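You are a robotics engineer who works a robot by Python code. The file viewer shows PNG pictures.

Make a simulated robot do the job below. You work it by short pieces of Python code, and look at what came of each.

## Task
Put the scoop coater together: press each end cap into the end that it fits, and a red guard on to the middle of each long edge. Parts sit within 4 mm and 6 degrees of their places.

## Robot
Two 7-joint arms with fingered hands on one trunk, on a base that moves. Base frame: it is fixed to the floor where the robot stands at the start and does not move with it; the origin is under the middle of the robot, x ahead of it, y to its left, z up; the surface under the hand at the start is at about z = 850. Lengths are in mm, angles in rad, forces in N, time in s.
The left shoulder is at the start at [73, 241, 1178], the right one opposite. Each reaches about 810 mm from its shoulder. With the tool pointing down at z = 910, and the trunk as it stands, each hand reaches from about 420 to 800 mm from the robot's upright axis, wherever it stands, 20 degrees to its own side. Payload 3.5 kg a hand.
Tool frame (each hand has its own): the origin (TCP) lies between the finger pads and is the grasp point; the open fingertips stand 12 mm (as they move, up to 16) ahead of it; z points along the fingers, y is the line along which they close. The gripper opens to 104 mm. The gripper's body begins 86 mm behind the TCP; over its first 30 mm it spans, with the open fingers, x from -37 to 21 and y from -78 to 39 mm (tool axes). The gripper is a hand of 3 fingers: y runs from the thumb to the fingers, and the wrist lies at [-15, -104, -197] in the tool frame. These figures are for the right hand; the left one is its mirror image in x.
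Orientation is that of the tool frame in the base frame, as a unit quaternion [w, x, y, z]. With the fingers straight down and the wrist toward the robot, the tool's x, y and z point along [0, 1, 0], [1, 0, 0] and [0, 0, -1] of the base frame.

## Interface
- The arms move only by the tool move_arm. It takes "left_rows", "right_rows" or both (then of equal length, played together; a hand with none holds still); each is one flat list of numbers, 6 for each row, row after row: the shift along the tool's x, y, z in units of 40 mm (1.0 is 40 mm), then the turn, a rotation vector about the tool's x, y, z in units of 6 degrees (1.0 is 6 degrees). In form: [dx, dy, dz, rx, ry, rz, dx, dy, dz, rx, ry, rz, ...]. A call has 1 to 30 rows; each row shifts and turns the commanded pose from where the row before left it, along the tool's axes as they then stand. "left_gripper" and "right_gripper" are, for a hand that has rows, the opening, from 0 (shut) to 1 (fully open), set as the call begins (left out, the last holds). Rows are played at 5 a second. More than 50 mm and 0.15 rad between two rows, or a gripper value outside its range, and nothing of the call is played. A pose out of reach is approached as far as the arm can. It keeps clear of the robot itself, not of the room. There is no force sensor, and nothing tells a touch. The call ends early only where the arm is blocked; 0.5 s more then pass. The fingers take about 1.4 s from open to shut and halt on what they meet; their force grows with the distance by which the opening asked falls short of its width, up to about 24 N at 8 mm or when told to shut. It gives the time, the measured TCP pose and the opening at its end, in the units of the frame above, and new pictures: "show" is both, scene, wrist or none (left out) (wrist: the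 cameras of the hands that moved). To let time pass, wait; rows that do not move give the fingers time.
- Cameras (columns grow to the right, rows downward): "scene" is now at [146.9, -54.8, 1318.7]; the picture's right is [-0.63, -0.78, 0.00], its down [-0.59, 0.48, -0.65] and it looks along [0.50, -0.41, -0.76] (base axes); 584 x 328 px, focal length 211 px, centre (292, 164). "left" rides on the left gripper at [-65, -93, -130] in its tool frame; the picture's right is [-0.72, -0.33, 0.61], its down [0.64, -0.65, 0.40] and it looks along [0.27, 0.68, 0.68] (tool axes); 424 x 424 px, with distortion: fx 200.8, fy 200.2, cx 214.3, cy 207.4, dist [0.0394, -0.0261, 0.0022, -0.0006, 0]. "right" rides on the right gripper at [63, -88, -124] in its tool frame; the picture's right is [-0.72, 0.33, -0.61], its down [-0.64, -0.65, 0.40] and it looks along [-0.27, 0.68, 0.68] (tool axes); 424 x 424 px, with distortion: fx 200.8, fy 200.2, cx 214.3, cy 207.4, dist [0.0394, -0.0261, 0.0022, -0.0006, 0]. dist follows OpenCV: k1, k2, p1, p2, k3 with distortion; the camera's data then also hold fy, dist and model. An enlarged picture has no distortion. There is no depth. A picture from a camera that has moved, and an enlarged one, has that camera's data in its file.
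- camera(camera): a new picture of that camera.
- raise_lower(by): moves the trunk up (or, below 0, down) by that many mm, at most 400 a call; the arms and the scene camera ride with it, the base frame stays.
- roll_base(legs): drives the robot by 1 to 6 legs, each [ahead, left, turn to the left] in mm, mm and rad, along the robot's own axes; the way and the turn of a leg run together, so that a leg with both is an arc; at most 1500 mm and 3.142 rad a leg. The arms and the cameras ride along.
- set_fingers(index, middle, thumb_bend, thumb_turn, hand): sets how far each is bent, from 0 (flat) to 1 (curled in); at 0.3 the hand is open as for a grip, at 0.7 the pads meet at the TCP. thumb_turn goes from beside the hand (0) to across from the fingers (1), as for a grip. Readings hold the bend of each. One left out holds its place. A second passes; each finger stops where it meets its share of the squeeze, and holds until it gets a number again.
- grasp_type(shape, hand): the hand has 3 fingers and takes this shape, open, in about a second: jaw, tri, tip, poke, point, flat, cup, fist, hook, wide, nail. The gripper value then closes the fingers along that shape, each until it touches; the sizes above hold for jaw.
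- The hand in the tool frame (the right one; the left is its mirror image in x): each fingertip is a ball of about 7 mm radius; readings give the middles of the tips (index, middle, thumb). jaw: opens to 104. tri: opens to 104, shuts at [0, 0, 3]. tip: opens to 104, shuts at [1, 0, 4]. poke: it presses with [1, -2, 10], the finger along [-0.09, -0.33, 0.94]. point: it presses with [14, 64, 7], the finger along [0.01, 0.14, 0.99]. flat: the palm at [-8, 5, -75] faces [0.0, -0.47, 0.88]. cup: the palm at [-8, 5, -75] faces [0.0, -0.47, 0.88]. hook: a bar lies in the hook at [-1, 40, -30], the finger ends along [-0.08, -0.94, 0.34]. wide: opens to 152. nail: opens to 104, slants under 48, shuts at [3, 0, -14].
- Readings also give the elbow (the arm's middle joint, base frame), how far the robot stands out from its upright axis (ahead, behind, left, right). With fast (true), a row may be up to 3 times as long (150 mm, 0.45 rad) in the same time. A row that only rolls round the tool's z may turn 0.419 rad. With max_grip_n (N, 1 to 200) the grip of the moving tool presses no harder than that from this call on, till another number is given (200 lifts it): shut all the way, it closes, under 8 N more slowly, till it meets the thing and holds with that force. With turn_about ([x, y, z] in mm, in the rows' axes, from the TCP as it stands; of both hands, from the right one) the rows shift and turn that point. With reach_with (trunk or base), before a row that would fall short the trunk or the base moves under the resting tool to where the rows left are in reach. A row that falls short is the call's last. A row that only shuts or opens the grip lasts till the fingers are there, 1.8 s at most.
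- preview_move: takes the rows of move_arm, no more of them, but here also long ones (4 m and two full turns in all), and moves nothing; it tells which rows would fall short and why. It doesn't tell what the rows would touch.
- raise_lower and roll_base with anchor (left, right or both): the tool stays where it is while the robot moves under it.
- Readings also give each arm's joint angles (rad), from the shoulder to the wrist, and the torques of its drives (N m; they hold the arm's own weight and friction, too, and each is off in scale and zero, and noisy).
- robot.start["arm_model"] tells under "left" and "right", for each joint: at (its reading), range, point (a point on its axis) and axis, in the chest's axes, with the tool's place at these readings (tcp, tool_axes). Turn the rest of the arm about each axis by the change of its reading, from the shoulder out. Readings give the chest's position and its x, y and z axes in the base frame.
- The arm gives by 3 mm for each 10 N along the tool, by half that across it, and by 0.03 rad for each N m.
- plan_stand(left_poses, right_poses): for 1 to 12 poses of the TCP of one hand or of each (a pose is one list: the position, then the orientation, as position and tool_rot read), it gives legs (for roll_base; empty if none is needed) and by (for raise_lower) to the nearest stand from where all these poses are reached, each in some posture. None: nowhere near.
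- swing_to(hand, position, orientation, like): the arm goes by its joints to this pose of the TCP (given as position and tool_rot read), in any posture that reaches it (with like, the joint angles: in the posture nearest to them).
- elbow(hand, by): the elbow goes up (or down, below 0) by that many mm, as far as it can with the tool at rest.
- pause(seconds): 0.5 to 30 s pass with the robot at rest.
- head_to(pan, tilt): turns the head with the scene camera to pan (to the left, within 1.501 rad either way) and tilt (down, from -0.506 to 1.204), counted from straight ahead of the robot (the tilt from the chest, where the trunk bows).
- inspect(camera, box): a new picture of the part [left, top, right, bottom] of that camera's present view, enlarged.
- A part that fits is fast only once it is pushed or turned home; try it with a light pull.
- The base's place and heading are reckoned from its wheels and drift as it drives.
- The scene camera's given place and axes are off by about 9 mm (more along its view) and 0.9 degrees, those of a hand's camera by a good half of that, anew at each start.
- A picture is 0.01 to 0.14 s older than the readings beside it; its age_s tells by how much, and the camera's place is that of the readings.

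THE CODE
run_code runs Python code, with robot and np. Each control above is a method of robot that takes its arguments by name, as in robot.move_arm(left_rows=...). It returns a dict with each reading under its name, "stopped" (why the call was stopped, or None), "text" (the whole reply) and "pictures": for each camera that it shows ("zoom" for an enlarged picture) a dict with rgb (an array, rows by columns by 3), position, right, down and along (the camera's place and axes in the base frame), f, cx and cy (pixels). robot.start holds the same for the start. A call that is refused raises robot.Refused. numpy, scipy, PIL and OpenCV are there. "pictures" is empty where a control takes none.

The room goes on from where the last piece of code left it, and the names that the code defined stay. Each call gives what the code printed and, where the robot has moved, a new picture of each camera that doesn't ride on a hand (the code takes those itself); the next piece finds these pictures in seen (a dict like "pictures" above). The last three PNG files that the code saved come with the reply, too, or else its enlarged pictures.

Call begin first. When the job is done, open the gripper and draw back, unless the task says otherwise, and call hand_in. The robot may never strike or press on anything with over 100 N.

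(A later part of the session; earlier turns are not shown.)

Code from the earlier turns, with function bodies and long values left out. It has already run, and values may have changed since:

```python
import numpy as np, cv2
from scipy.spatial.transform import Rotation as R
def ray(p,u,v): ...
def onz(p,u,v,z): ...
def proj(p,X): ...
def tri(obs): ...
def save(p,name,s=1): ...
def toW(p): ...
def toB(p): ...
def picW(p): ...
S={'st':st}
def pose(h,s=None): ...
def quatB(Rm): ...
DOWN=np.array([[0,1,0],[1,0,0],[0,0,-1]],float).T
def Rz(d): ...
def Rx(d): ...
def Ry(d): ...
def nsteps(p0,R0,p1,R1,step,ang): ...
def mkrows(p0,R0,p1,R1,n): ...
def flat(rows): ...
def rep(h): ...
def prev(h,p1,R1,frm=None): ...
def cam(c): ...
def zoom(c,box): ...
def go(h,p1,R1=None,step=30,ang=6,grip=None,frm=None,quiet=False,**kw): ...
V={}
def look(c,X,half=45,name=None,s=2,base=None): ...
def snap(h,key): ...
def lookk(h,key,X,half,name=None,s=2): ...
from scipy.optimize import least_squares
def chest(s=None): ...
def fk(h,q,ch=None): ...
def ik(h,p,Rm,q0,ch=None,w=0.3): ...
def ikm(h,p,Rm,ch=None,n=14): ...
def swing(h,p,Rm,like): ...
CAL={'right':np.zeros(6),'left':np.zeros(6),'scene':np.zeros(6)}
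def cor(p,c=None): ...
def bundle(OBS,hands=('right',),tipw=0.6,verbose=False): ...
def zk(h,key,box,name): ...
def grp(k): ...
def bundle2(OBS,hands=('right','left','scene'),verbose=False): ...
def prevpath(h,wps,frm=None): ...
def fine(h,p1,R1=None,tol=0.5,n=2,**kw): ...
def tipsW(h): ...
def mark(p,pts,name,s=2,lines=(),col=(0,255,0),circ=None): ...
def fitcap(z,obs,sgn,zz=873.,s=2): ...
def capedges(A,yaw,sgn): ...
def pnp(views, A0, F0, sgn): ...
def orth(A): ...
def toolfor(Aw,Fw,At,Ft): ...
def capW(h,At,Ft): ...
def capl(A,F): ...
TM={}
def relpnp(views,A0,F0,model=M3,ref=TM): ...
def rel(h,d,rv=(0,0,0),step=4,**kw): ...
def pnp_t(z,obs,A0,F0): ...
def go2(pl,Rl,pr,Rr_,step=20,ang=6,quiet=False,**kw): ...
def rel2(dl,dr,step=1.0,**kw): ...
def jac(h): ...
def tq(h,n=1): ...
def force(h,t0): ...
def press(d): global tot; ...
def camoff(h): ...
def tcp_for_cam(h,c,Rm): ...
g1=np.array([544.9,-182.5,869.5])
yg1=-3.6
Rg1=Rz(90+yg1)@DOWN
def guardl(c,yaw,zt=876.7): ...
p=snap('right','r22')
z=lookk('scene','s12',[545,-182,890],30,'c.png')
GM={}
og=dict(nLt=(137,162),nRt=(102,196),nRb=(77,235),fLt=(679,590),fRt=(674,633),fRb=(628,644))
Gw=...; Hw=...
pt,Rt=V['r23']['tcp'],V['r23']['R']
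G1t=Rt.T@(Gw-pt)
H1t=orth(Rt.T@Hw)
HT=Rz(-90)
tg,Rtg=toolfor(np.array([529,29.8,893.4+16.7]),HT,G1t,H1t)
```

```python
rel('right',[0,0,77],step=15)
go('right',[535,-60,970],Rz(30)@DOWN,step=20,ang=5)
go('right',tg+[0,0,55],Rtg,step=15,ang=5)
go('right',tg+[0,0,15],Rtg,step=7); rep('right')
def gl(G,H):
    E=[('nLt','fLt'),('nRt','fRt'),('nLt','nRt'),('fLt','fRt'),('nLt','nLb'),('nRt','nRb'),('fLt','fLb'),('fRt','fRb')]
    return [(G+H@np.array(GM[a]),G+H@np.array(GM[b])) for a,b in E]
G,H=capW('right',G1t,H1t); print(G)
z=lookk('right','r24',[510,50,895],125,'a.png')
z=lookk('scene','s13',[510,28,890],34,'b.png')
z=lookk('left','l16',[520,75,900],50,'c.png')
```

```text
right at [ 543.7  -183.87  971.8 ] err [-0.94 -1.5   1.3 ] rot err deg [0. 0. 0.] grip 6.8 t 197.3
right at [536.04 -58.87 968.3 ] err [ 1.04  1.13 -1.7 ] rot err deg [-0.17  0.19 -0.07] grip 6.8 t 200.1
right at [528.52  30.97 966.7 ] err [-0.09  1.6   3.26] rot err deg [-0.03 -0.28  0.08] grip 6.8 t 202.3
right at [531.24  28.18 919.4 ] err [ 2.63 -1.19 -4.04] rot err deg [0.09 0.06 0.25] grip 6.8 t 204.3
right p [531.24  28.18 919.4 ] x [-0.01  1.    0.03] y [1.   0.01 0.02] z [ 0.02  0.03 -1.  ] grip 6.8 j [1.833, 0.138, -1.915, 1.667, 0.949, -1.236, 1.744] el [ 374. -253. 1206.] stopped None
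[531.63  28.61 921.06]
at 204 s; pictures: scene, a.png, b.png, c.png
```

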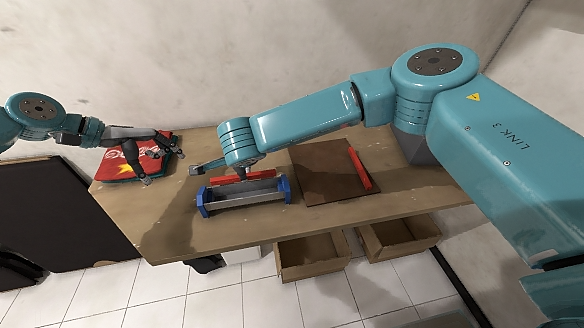

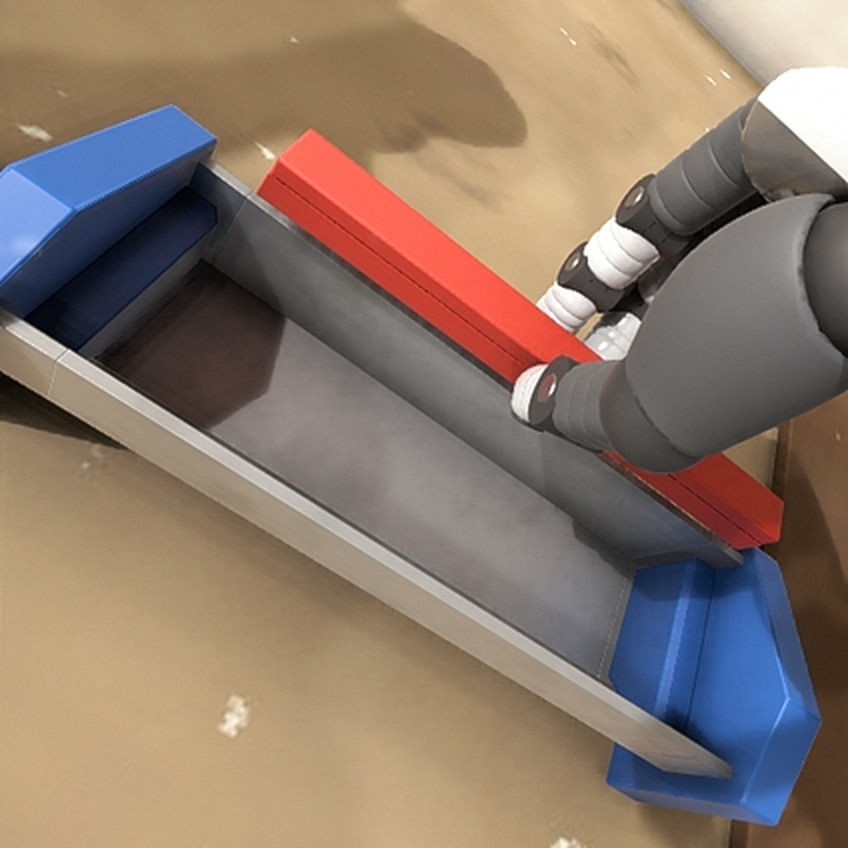

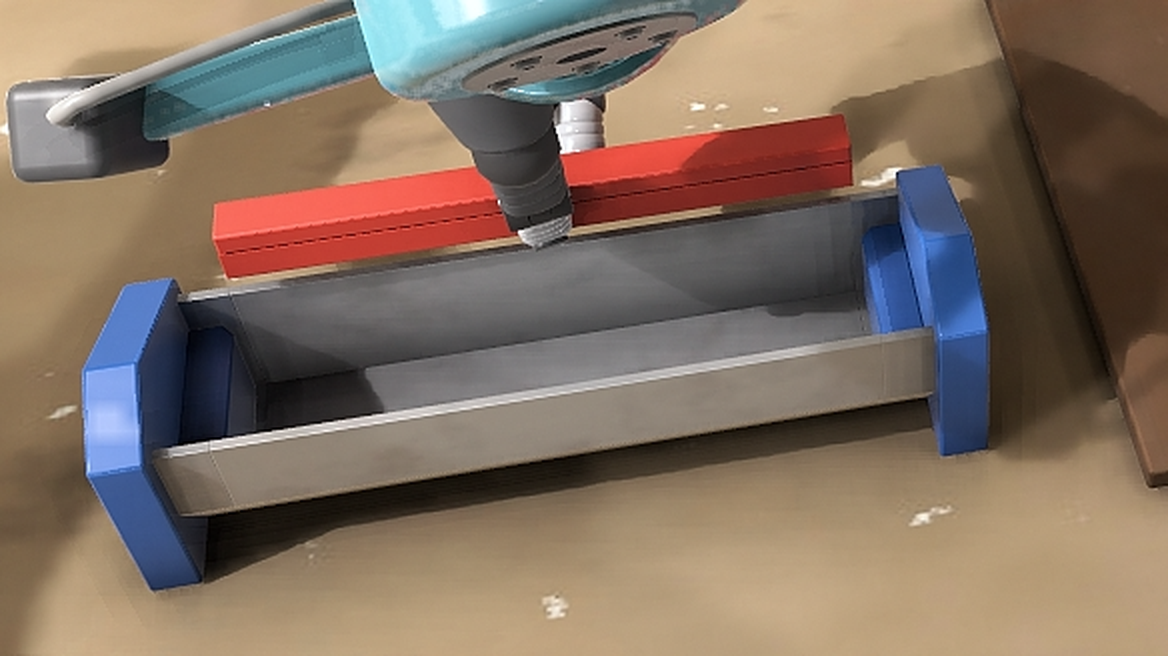

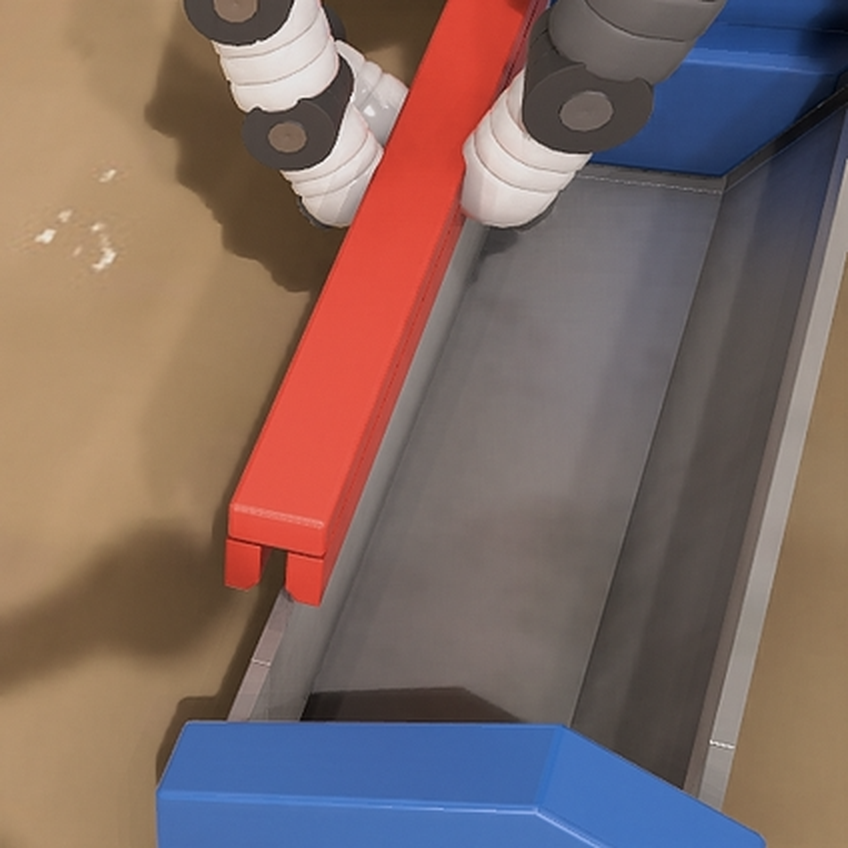

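```python
q=cor(V['l1t']); print(onz(q,222/2,195/2,893.4)-onz(q,122/2,271/2,893.4)); q=cor(V['r2t']); print(onz(q,145/2,471/2,901.4)-onz(q,286/2,567/2,901.4))
TMl={k:v-np.array([501.45,25.9,0]) for k,v in TM.items()}
for e,sg in(('L',-1),('R',1)):
    for k in('No','Ni','Fo','Fi','Si','FFi','Ko'): TMl[e+k+'s']=TMl[e+k]+[0,sg*13.6,0]
TP=np.array([500.2,29.9,0.])
def joint(views,G0,H0):
    global TP
    n=len(views); TP0=TP.copy()
    def f(x,lab=None):
        H=R.from_rotvec(x[3:6]).as_matrix()@H0; tp=TP0+x[6:9]; Rt_=Rz(tp[2]); r=[]
        for i,(z,obs) in enumerate(views):
            c=x[9+6*i:15+6*i]; q=cor(z,CAL[z['hand']]+c)
            for k,(u,v) in obs.items():
                X=np.array([tp[0],tp[1],0])+Rt_@TMl[k] if k in TMl else G0+x[:3]+H@np.array(GM[k])
                o,d=ray(q,u/2,v/2); e=np.cross(X-o,d); r+=list(e/0.3)
                if lab is not None and np.linalg.norm(e)>0.7: lab.append((i,k,round(float(np.linalg.norm(e)),1)))
            r+=list(c/np.array([1.5,1.5,1.5,.3,.3,.3]))
        return np.r_[r,x[:3]*0.1,x[3:6]*10,x[6:9]*0.2]
    o=least_squares(f,np.zeros(9+6*n),loss='soft_l1'); x=o.x; lab=[]; f(x,lab)
    TP=TP0+x[6:9]; G=G0+x[:3]; H=R.from_rotvec(x[3:6]).as_matrix()@H0
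    print('big res',lab,'trough',TP)
    Rt_=Rz(TP[2]); loc=lambda X: Rt_.T@(X-[TP[0],TP[1],0])
    print('guard bottom centre (trough frame): mid',loc(G+H@[0,0,-16.7]),'left',loc(G+H@[-85,0,-16.7]),'right',loc(G+H@[85,0,-16.7]),'rot',np.degrees(R.from_matrix(Rt_.T@H@HT.T).as_rotvec()))
    return G,H
print('far wall x',(TMl['LFo'][0]+TMl['LFi'][0])/2,'top 893.4; near wall x',(TMl['LNo'][0]+TMl['LNi'][0])/2,'top 901.4')
Gm,Hm=joint([(V['r24'],dict(LFos=(254,191),LFis=(246,197),LNis=(69,349),LNos=(58,360),RNi=(731,769),RNo=(727,778),RFi=(742,562),nLt=(311,128),nRt=(275,163),nRb=(256,192),fLt=(783,500),fRt=(779,540),fRb=(741,551))),
 (V['s13'],dict(LNi=(152,451),LNo=(156,460),LKo=(184,517),RNi=(932,327),RNo=(934,336),RKo=(933,396),LFo=(177,294),nLt=(214,204),nRt=(214,237),nRb=(227,277),fLt=(843,114),fRt=(850,147),fRb=(851,185))),
 (V['l16'],dict(LFos=(251,660),LFis=(271,663),LNis=(709,742),LNos=(734,746),RSis=(722,192),nLt=(229,506),nRt=(327,524),nLb=(224,586),nRb=(319,605)))],G,H)
```

```text
[ -0.08 -14.05   0.  ]
[-0.03 14.13  0.  ]
far wall x 28.55000000000001 top 893.4; near wall x -28.549999999999983 top 901.4
big res [(0, 'RNi', 0.8), (0, 'RFi', 1.0), (0, 'nRt', 1.0), (0, 'fRb', 1.7), (1, 'LNo', 0.8), (1, 'nRt', 0.7)] trough [500.68  28.98   0.09]
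guard bottom centre (trough frame): mid [ 29.64  -1.36 905.06] left [ 28.36  83.62 906.07] right [ 30.91 -86.35 904.06] rot [0.68 0.04 0.86]
at 204 s; pictures: none, as the robot has not moved
```

```python
for e,sg in(('L',-1),('R',1)):
    for k in('No','Ni','Fo','Fi','Si','FFi','Ko'): TMl[e+k+'s']=TMl[e+k]+[0,sg*14.1,0]
rel('right',[-1.1,1.4,-8.5],(-0.68,0,-0.86),step=2.5)
G,H=capW('right',G1t,H1t); print(G)
z=lookk('right','r25',[510,50,895],125,'a.png')
z=lookk('scene','s14',[510,28,890],34,'b.png')
z=lookk('left','l17',[520,75,900],50,'c.png')
```

```text
right at [529.63  29.92 911.8 ] err [-0.51  0.34  0.9 ] rot err deg [ 0.26  0.2  -0.04] grip 6.8 t 205.5
[530.04  30.35 913.45]
at 206 s; pictures: scene, a.png, b.png, c.png
```

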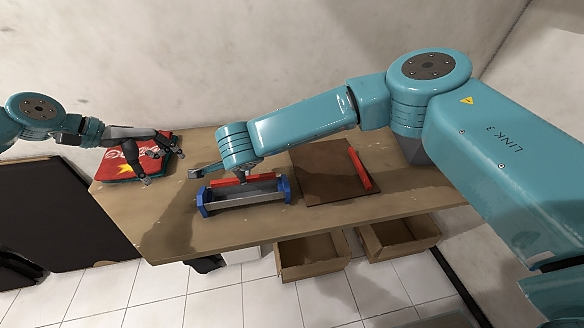

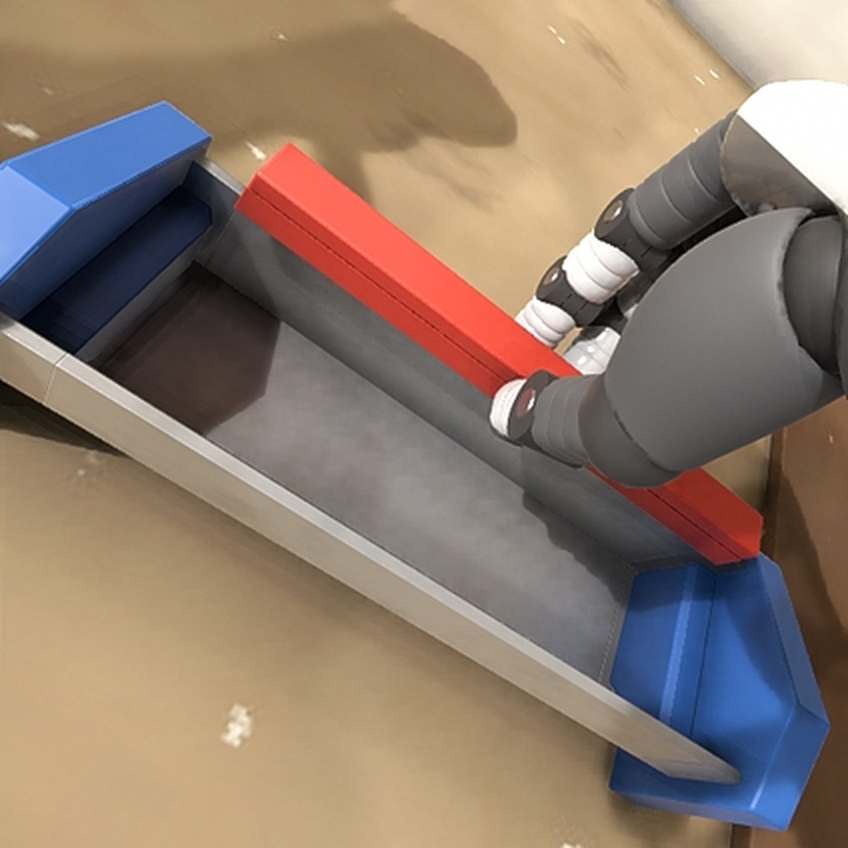

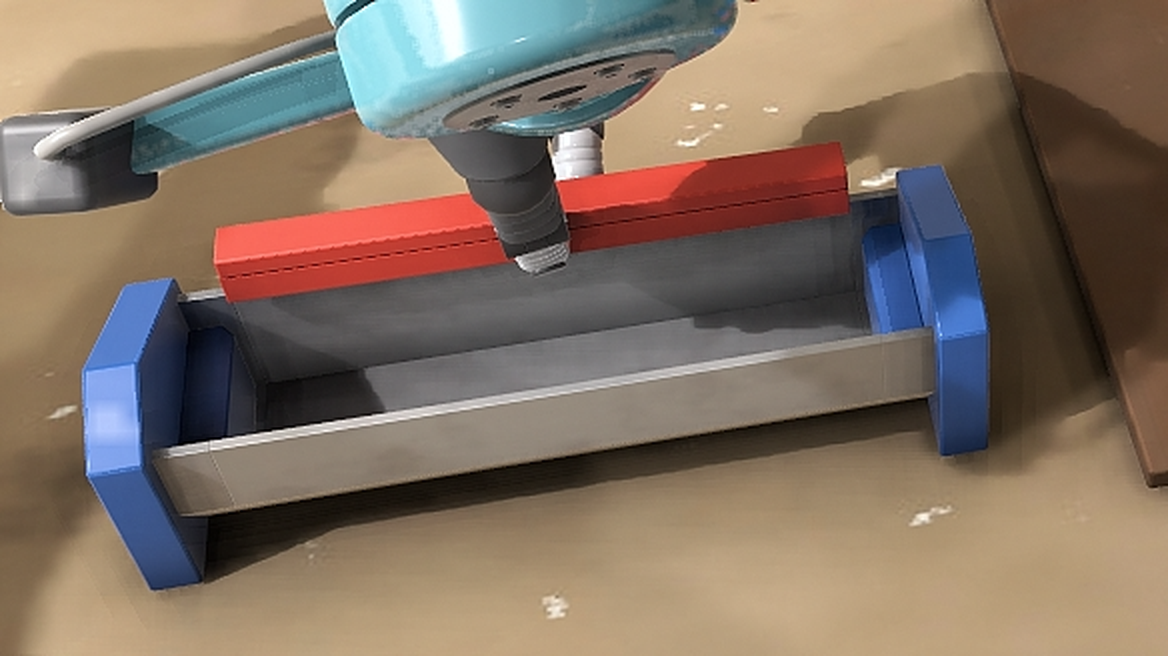

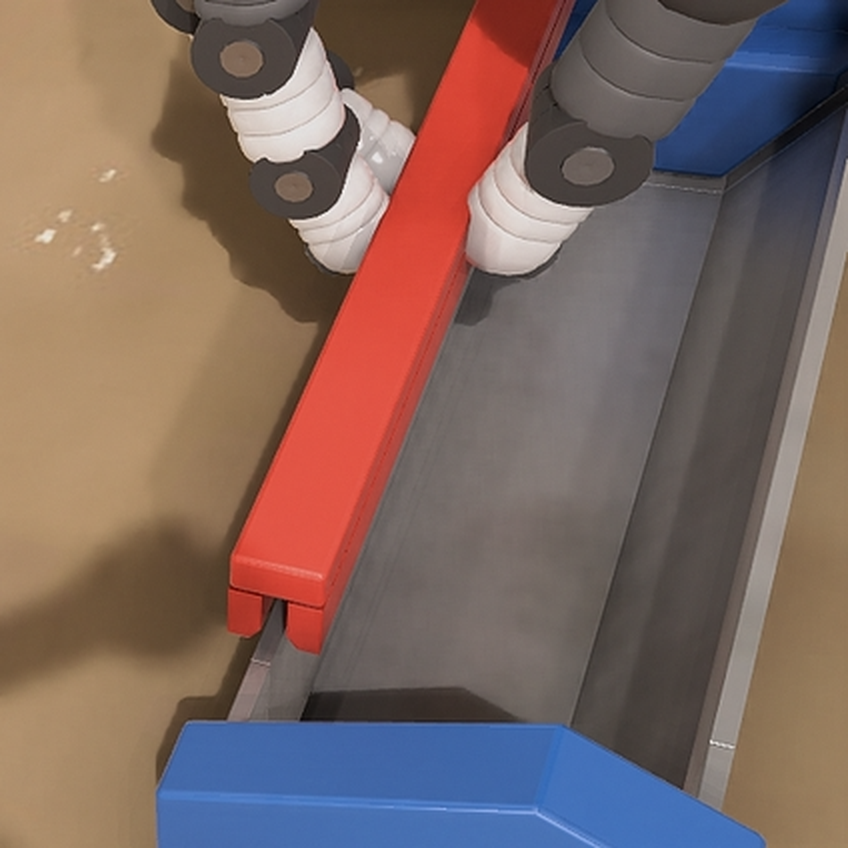

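```python
Gm,Hm=joint([(V['r25'],dict(LNis=(66,353),LNos=(54,365),RNi=(740,775),RNo=(735,784),LFi=(196,162),nLt=(290,143),nRt=(253,179),nRb=(234,208),fLt=(763,516),fRt=(758,555),fRb=(717,566))),
 (V['s14'],dict(LNi=(152,451),LNo=(156,460),LKo=(184,517),RNi=(932,327),RNo=(934,336),RKo=(933,396),LFo=(177,294),nLt=(217,229),nRt=(216,262),nRb=(229,302),fLt=(839,142),fRt=(847,175),fRb=(848,213))),
 (V['l17'],dict(LFos=(251,660),LFis=(271,663),LNis=(709,742),LNos=(734,746),RSis=(722,192),nLt=(231,556),nRt=(326,575),nLb=(227,633),nRb=(320,654)))],G,H)
```

```text
big res [(0, 'RNo', 0.9), (0, 'nRt', 1.3), (0, 'fRb', 0.8), (1, 'LNo', 0.8)] trough [500.86  29.32   0.06]
guard bottom centre (trough frame): mid [ 27.48   0.08 896.76] left [ 27.11  85.07 897.65] right [ 27.85 -84.92 895.88] rot [0.59 0.75 0.25]
at 206 s; pictures: none, as the robot has not moved
```

```python
rel('right',[0.9,0,-1],(-0.4,-0.3,-0.2),step=2)
T0={'right':tq('right')}; P0={'right':pose('right')[0]}; tot=0
def down(d,h='right'):
    global tot
    rel(h,[0,0,-d],step=1.0,quiet=True); tot+=d
    print('cmd',tot,'moved',pose(h)[0]-P0[h],'F',force(h,T0[h]).round(),'grip',S['st'][h+'_grip_width'],S['st'][h+'_fingertips'],S['st']['stopped'])
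down(4); down(4)
z=lookk('scene','s15',[510,28,890],34,'b.png')
z=lookk('left','l18',[520,75,900],50,'c.png')
```

```text
right at [530.02  30.03 910.3 ] err [-0.51  0.1  -0.5 ] rot err deg [-0.29 -0.03 -0.38] grip 6.8 t 206.1
cmd 4 moved [-1.82  1.37 -3.8 ] F [ 1.  0. -1.] grip 6.4 [[6.1, 8.0, 4.8], [-11.4, 10.4, 3.3], [0.0, -12.8, 3.0]] None
cmd 8 moved [-0.24 -0.27 -7.8 ] F [ 1.  1. -1.] grip 6.4 [[6.1, 8.0, 4.8], [-11.4, 10.4, 3.3], [0.0, -12.8, 3.0]] None
at 208 s; pictures: scene, b.png, c.png
```

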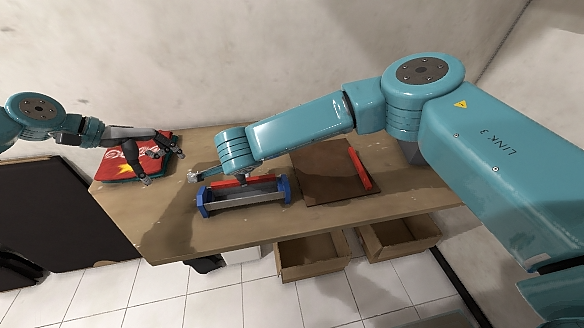

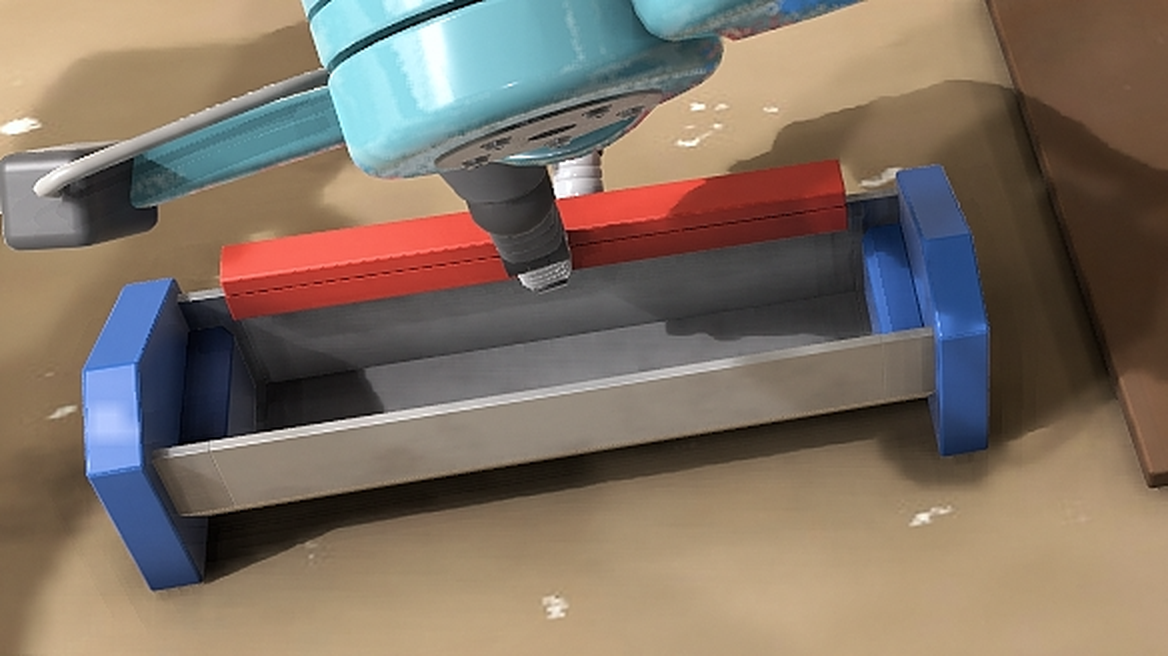

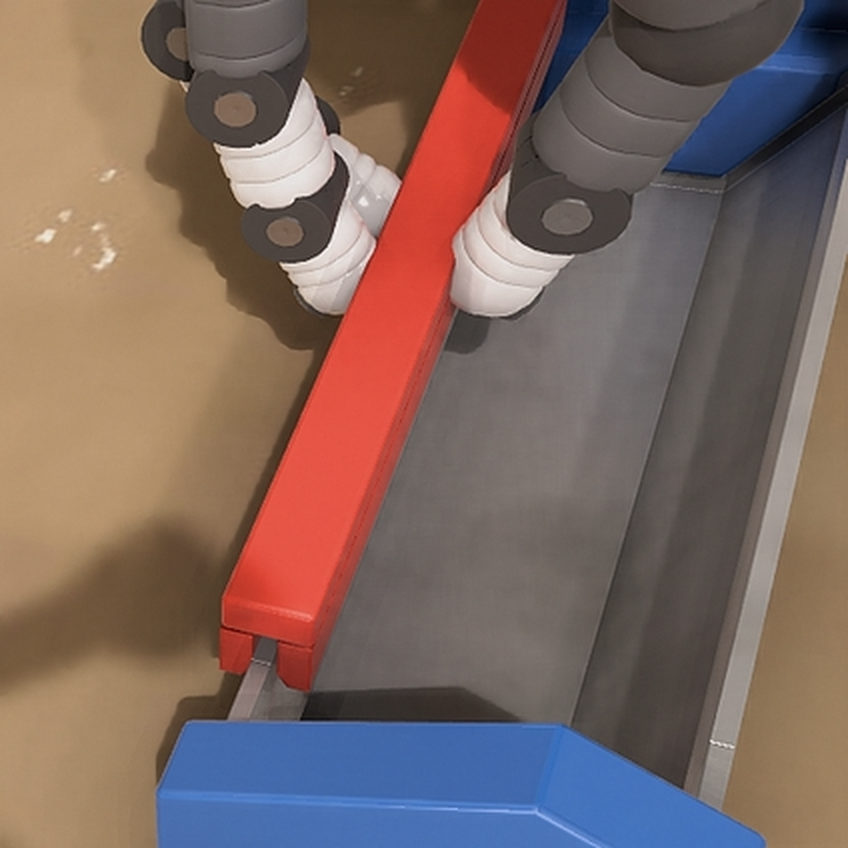

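```python
for i in range(5):
    down(2)
    if force('right',T0['right'])[2]<-9 or S['st']['stopped']: break
z=lookk('scene','s15',[510,28,890],34,'b.png')
z=lookk('left','l18',[528,110,895],35,'c.png')
```

```text
cmd 10 moved [-0.85  0.08 -9.3 ] F [ 1.  1. -1.] grip 6.4 [[6.1, 8.0, 4.8], [-11.4, 10.4, 3.3], [0.0, -12.8, 3.0]] None
cmd 12 moved [ -0.87  -0.23 -10.5 ] F [ 1.  1. -1.] grip 6.4 [[6.1, 8.0, 4.8], [-11.4, 10.4, 3.3], [0.0, -12.8, 3.0]] None
cmd 14 moved [ -0.92   1.51 -12.1 ] F [ 1.  1. -3.] grip 6.4 [[6.1, 8.0, 4.8], [-11.4, 10.4, 3.3], [0.0, -12.8, 3.0]] None
cmd 16 moved [ -0.97  -0.26 -11.9 ] F [ 1.  2. -6.] grip 6.1 [[6.0, 8.8, 3.8], [-11.4, 10.4, 3.3], [0.0, -12.8, 3.0]] None
cmd 18 moved [ -0.75   0.11 -12.3 ] F [  2.   2. -11.] grip 6.1 [[5.3, 7.7, 3.8], [-11.3, 8.9, 3.2], [0.0, -12.8, 3.0]] None
at 212 s; pictures: scene, b.png, c.png
```

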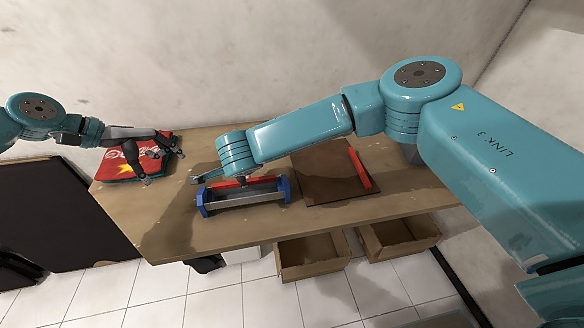

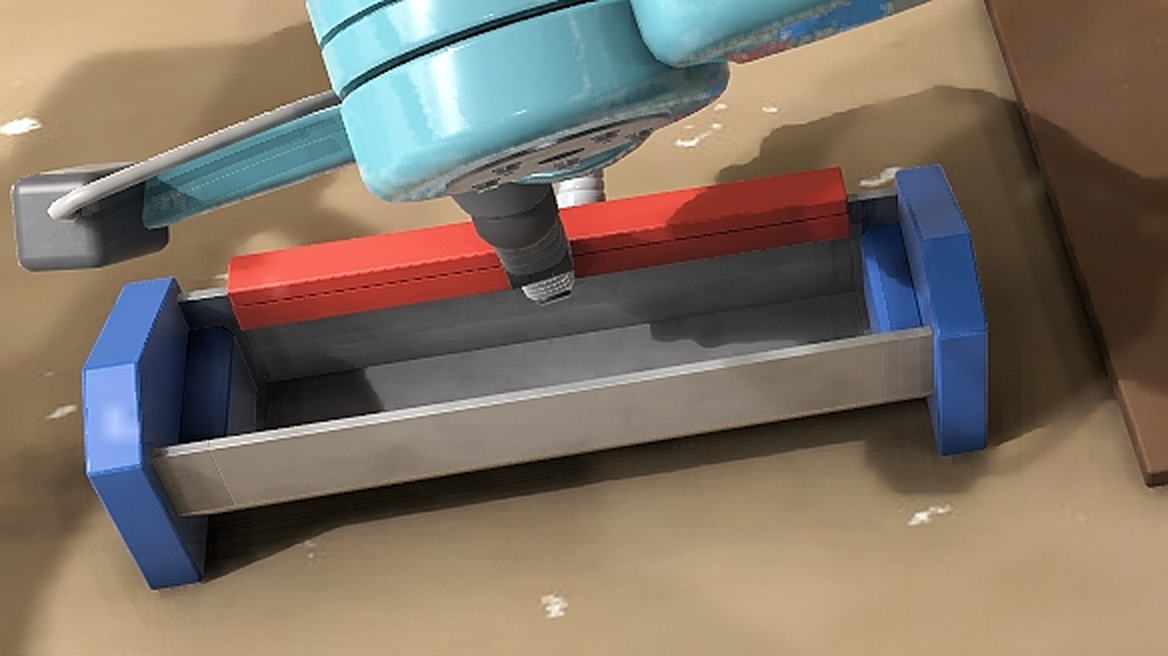

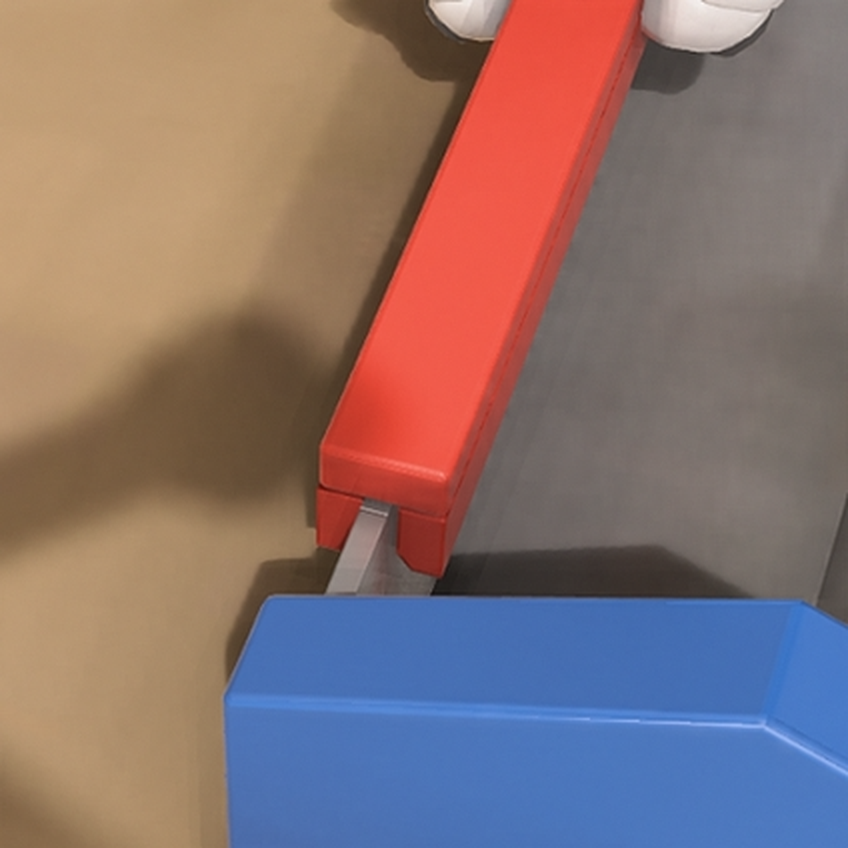

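```python
for i in range(4):
    down(2)
    if force('right',T0['right'])[2]<-19 or S['st']['stopped']: break
S['st']=robot.pause(seconds=0.7)
LB=None
p=cam('left'); u,v=proj(p,[520,115,885])[0]; LB=[u-45,v-45,u+45,v+45]
z=zoom('left',LB); save(z,'a.png',2)
rel('right',[0,0,tot-12.5],step=2); tot=12.5
down(-2); down(-2)
z=zoom('left',LB); save(z,'b.png',2)
z=lookk('scene','s15',[510,28,890],34,'c.png')
```

```text
cmd 20 moved [  0.91   0.45 -12.5 ] F [  3.   4. -13.] grip 6.1 [[5.3, 7.7, 3.8], [-11.3, 8.9, 3.2], [0.0, -12.8, 3.0]] None
cmd 22 moved [  1.23   0.43 -12.8 ] F [  4.   3. -17.] grip 6.2 [[5.3, 7.7, 3.8], [-11.3, 8.9, 3.2], [0.0, -12.8, 3.0]] None
cmd 24 moved [ -0.01   0.82 -12.5 ] F [  3.   4. -19.] grip 6.2 [[5.3, 7.7, 3.8], [-11.3, 8.9, 3.2], [0.0, -12.8, 3.0]] None
cmd 26 moved [  0.4    0.42 -12.9 ] F [  4.   4. -22.] grip 7.2 [[6.0, 7.1, 3.8], [-9.7, 8.7, 2.8], [-0.2, -14.6, 3.0]] None
right at [530.61  30.91 898.  ] err [ -0.77   0.93 -12.4 ] rot err deg [-0.22  0.46  0.07] grip 6.6 t 217.1
cmd 10.5 moved [ -0.09   1.11 -10.2 ] F [-1. -1.  4.] grip 6.5 [[7.5, 7.4, 4.1], [-9.7, 9.8, 3.4], [-0.2, -14.6, 3.0]] None
cmd 8.5 moved [ 1.49  1.02 -7.8 ] F [-0. -0.  3.] grip 6.7 [[7.5, 7.4, 4.1], [-9.7, 9.8, 3.4], [-0.2, -14.6, 3.0]] None
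at 219 s; pictures: scene, a.png, b.png, c.png
```

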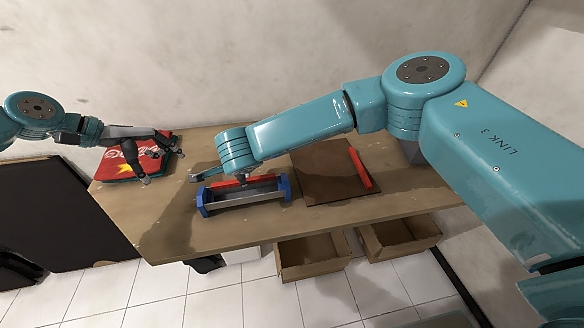

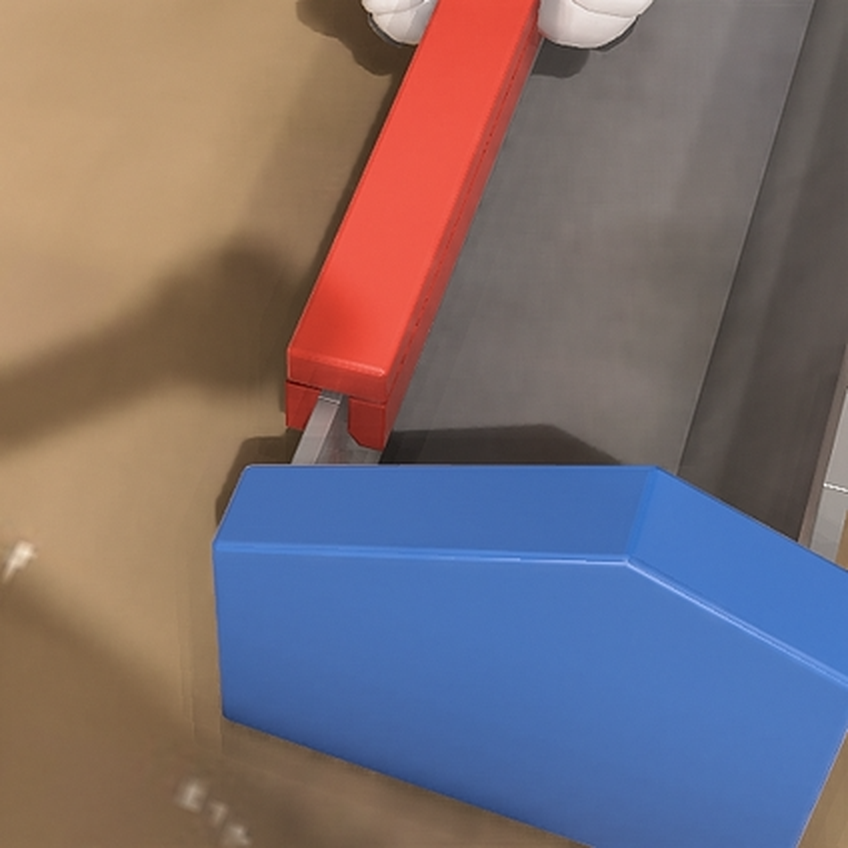

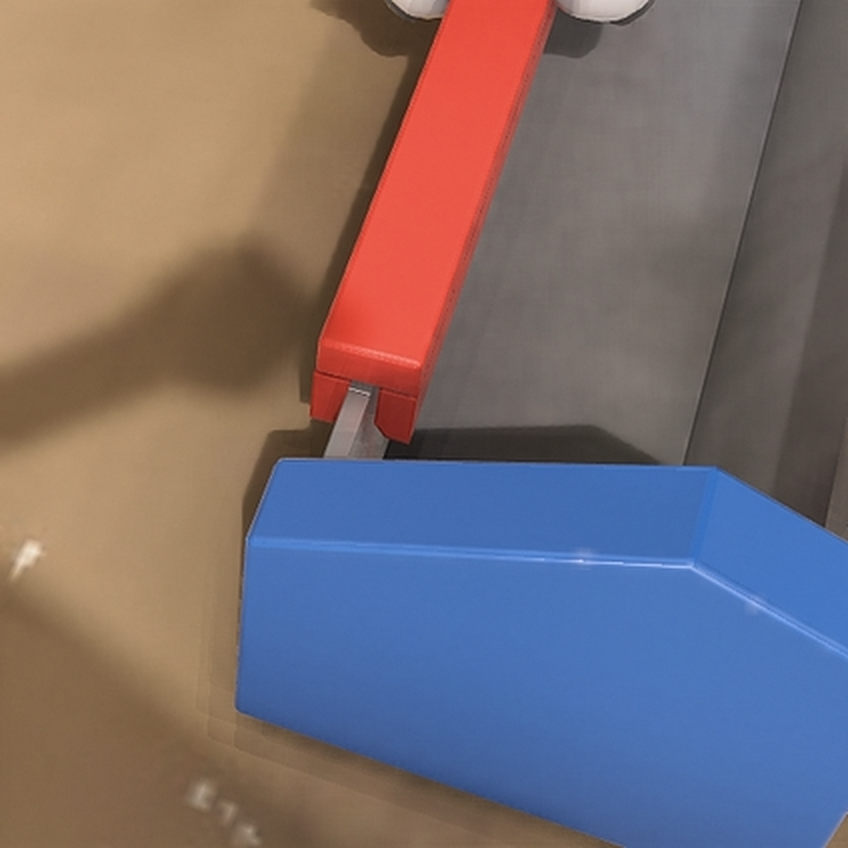

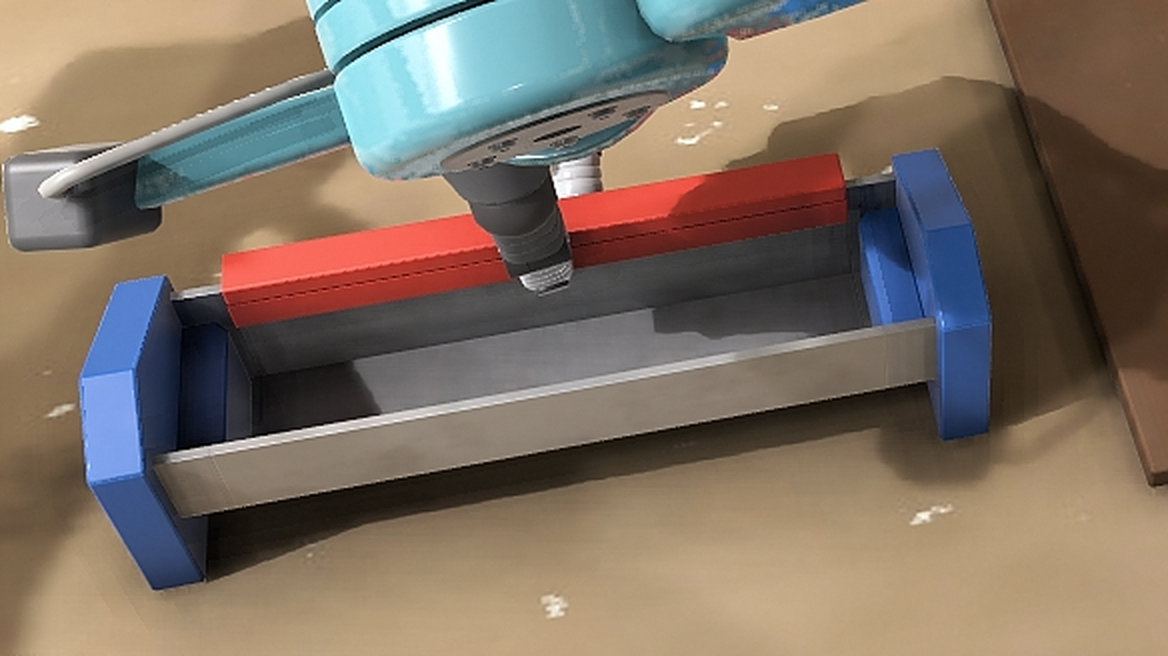

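```python
down(2.5); down(2.5)
S['st']=robot.move_arm(right_rows=[0]*6,right_gripper=0.28); rep('right')
rel('right',[0,0,70],step=10)
z=lookk('scene','s16',[510,28,890],34,'c.png')
g2=np.array([545.4,-316.7,869.5]); yg2=-4.7; Rg2=Rz(90+yg2)@DOWN
go('right',[535,-120,975],Rz(40)@DOWN,step=25)
go('right',g2+[0,0,100],Rg2,step=25)
go('right',g2+[0,0,35],Rg2,step=12); rep('right'); print(tipsW('right'))
p=snap('right','r26'); mark(p,list(tipsW('right')),'a.png',lines=guardl(g2,yg2))
z=lookk('scene','s17',[545,-300,885],36); mark(z,list(tipsW('right')),'b.png',lines=guardl(g2,yg2))
```

```text
cmd 11.0 moved [ 0.65  0.28 -9.6 ] F [-1. -1.  3.] grip 6.7 [[7.5, 7.4, 4.1], [-9.7, 8.4, 3.0], [-0.2, -14.6, 3.0]] None
cmd 13.5 moved [ -0.43  -0.32 -11.4 ] F [ 1.  1. -3.] grip 6.7 [[7.5, 7.4, 4.1], [-9.7, 8.4, 3.0], [-0.2, -14.6, 3.0]] None
right p [529.65  30.24 897.6 ] x [0.02 1.   0.02] y [ 1.   -0.02  0.02] z [ 0.02  0.02 -1.  ] grip 27.8 j [1.794, 0.103, -1.941, 1.635, 0.916, -1.246, 1.777] el [ 376. -246. 1193.] stopped None
right at [528.44  31.26 967.4 ] err [-1.21  1.02 -0.2 ] rot err deg [0. 0. 0.] grip 28.2 t 224.7
right at [ 535.98 -119.05  975.1 ] err [0.98 0.95 0.1 ] rot err deg [-0.25 -0.4   0.23] grip 28.2 t 226.5
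right at [ 544.03 -316.65  967.6 ] err [-1.37  0.05 -1.9 ] rot err deg [ 0.3   0.49 -0.27] grip 28.2 t 228.5
right at [ 544.27 -319.07  905.4 ] err [-1.13 -2.37  0.9 ] rot err deg [ 0.03 -0.34  0.18] grip 28.2 t 230.4
right p [ 544.27 -319.07  905.4 ] x [-1.    0.08 -0.01] y [0.08 1.   0.  ] z [ 0.01  0.   -1.  ] grip 28.2 j [1.6, 0.908, -1.648, 1.141, 2.225, -1.23, -1.435] el [ 280. -460. 1153.] stopped None
[[ 540.04 -296.67  901.29]
 [ 557.82 -298.97  901.29]
 [ 542.25 -342.28  902.48]]
at 230 s; pictures: scene, c.png, a.png, b.png
```

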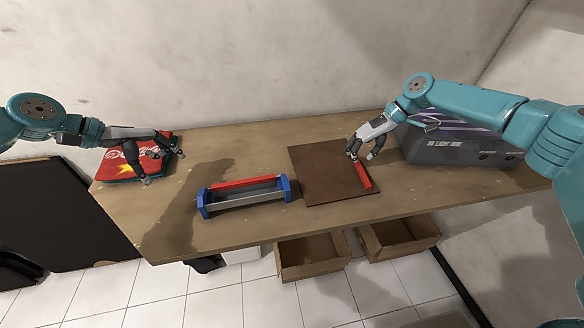

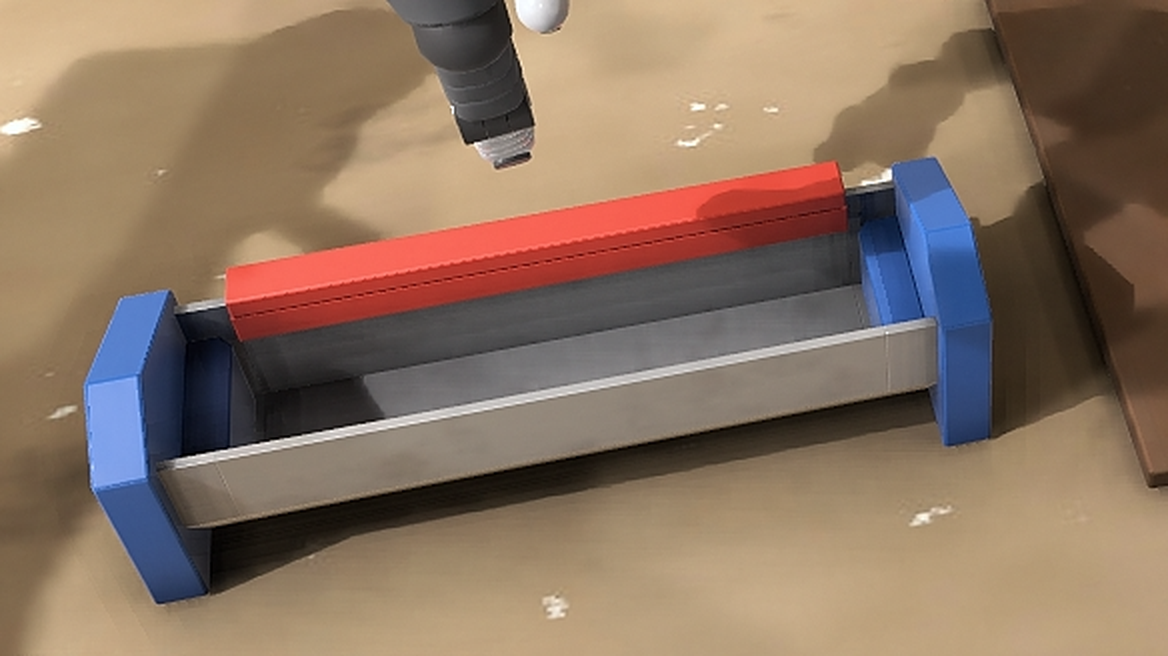

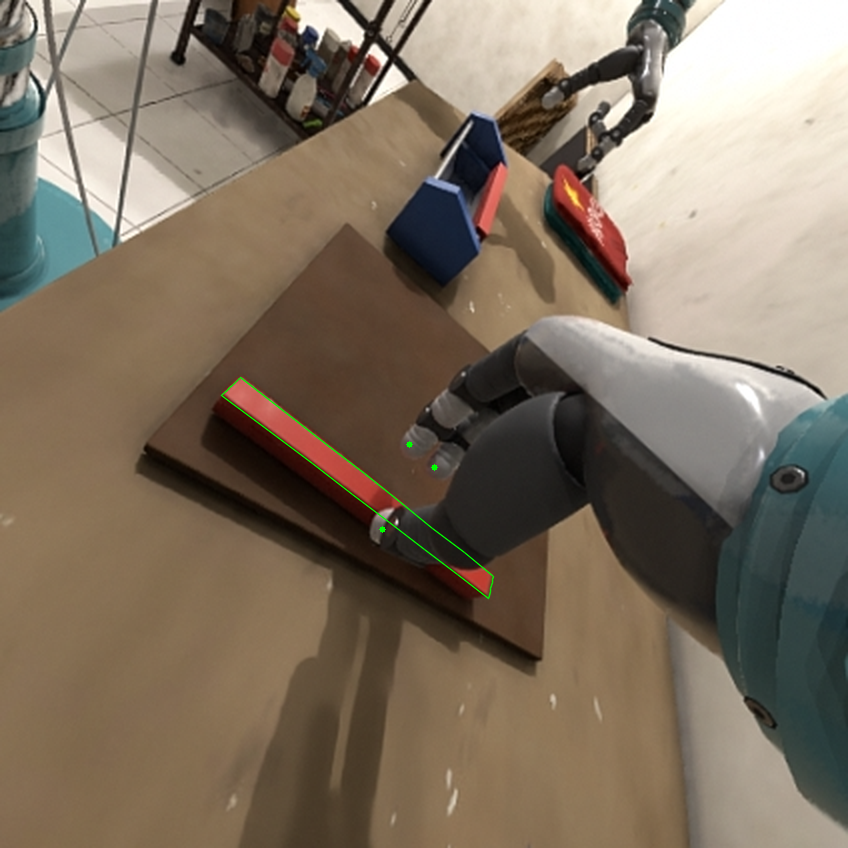

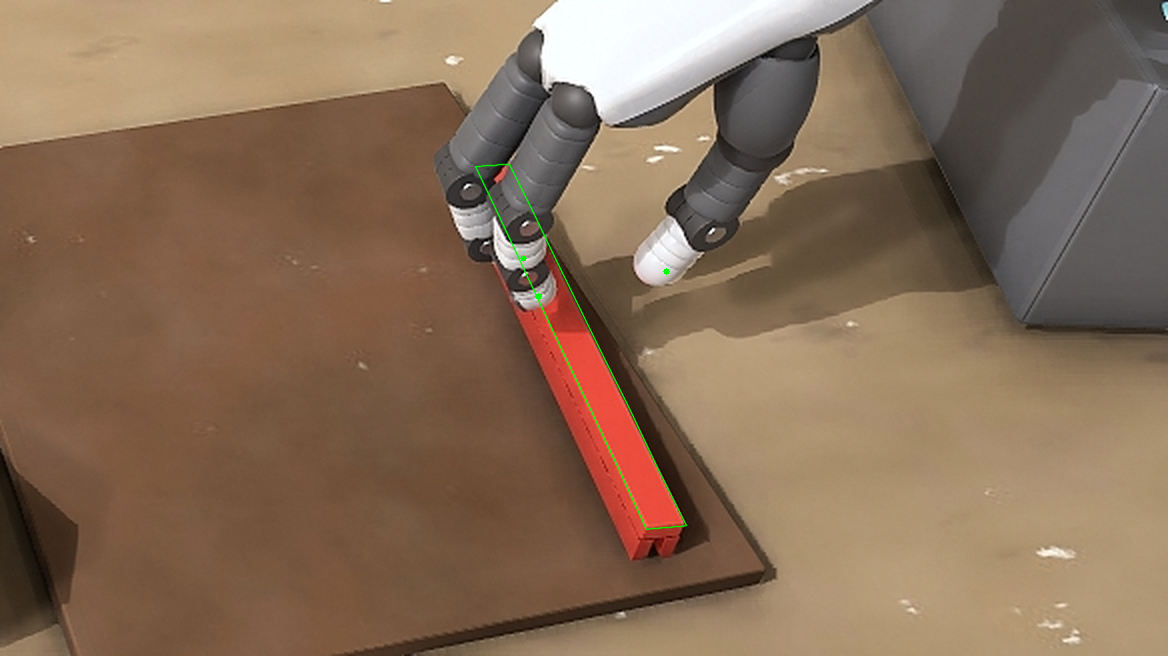

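```python
go('right',[544.0,-316.0,874.3],Rg2,step=6); print(tipsW('right'))
S['st']=robot.move_arm(right_rows=[0]*6,right_gripper=0.0,max_grip_n=18); rep('right'); print(S['st']['right_fingertips'])
rel('right',[0,0,20],step=5); print(S['st']['right_fingertips'])
z=lookk('right','r27',pose('right')[0]+[-10,0,0],110,'b.png')
z=lookk('scene','s18',[545,-316,890],30,'c.png')
```

```text
right at [ 545.1  -315.23  874.6 ] err [1.1  0.77 0.3 ] rot err deg [ 0.   0.  -0.4] grip 28.2 t 232.2
[[ 541.07 -292.78  870.5 ]
 [ 558.82 -295.27  870.4 ]
 [ 542.83 -338.42  871.7 ]]
right p [ 545.1  -315.23  874.5 ] x [-1.    0.09  0.  ] y [0.09 1.   0.  ] z [ 0.  0. -1.] grip 6.2 j [1.566, 0.883, -1.695, 1.11, 2.26, -1.175, -1.477] el [ 283. -455. 1142.] stopped None
[[6.9, 9.2, 3.9], [-10.9, 10.7, 4.1], [-0.5, -13.3, 3.6]]
right at [ 546.  -315.5  894.3] err [ 0.9  -0.27 -0.2 ] rot err deg [0. 0. 0.] grip 5.5 t 234.9
[[7.4, 7.4, 5.3], [-11.6, 9.8, 3.6], [-0.5, -13.3, 3.6]]
at 235 s; pictures: scene, b.png, c.png
```

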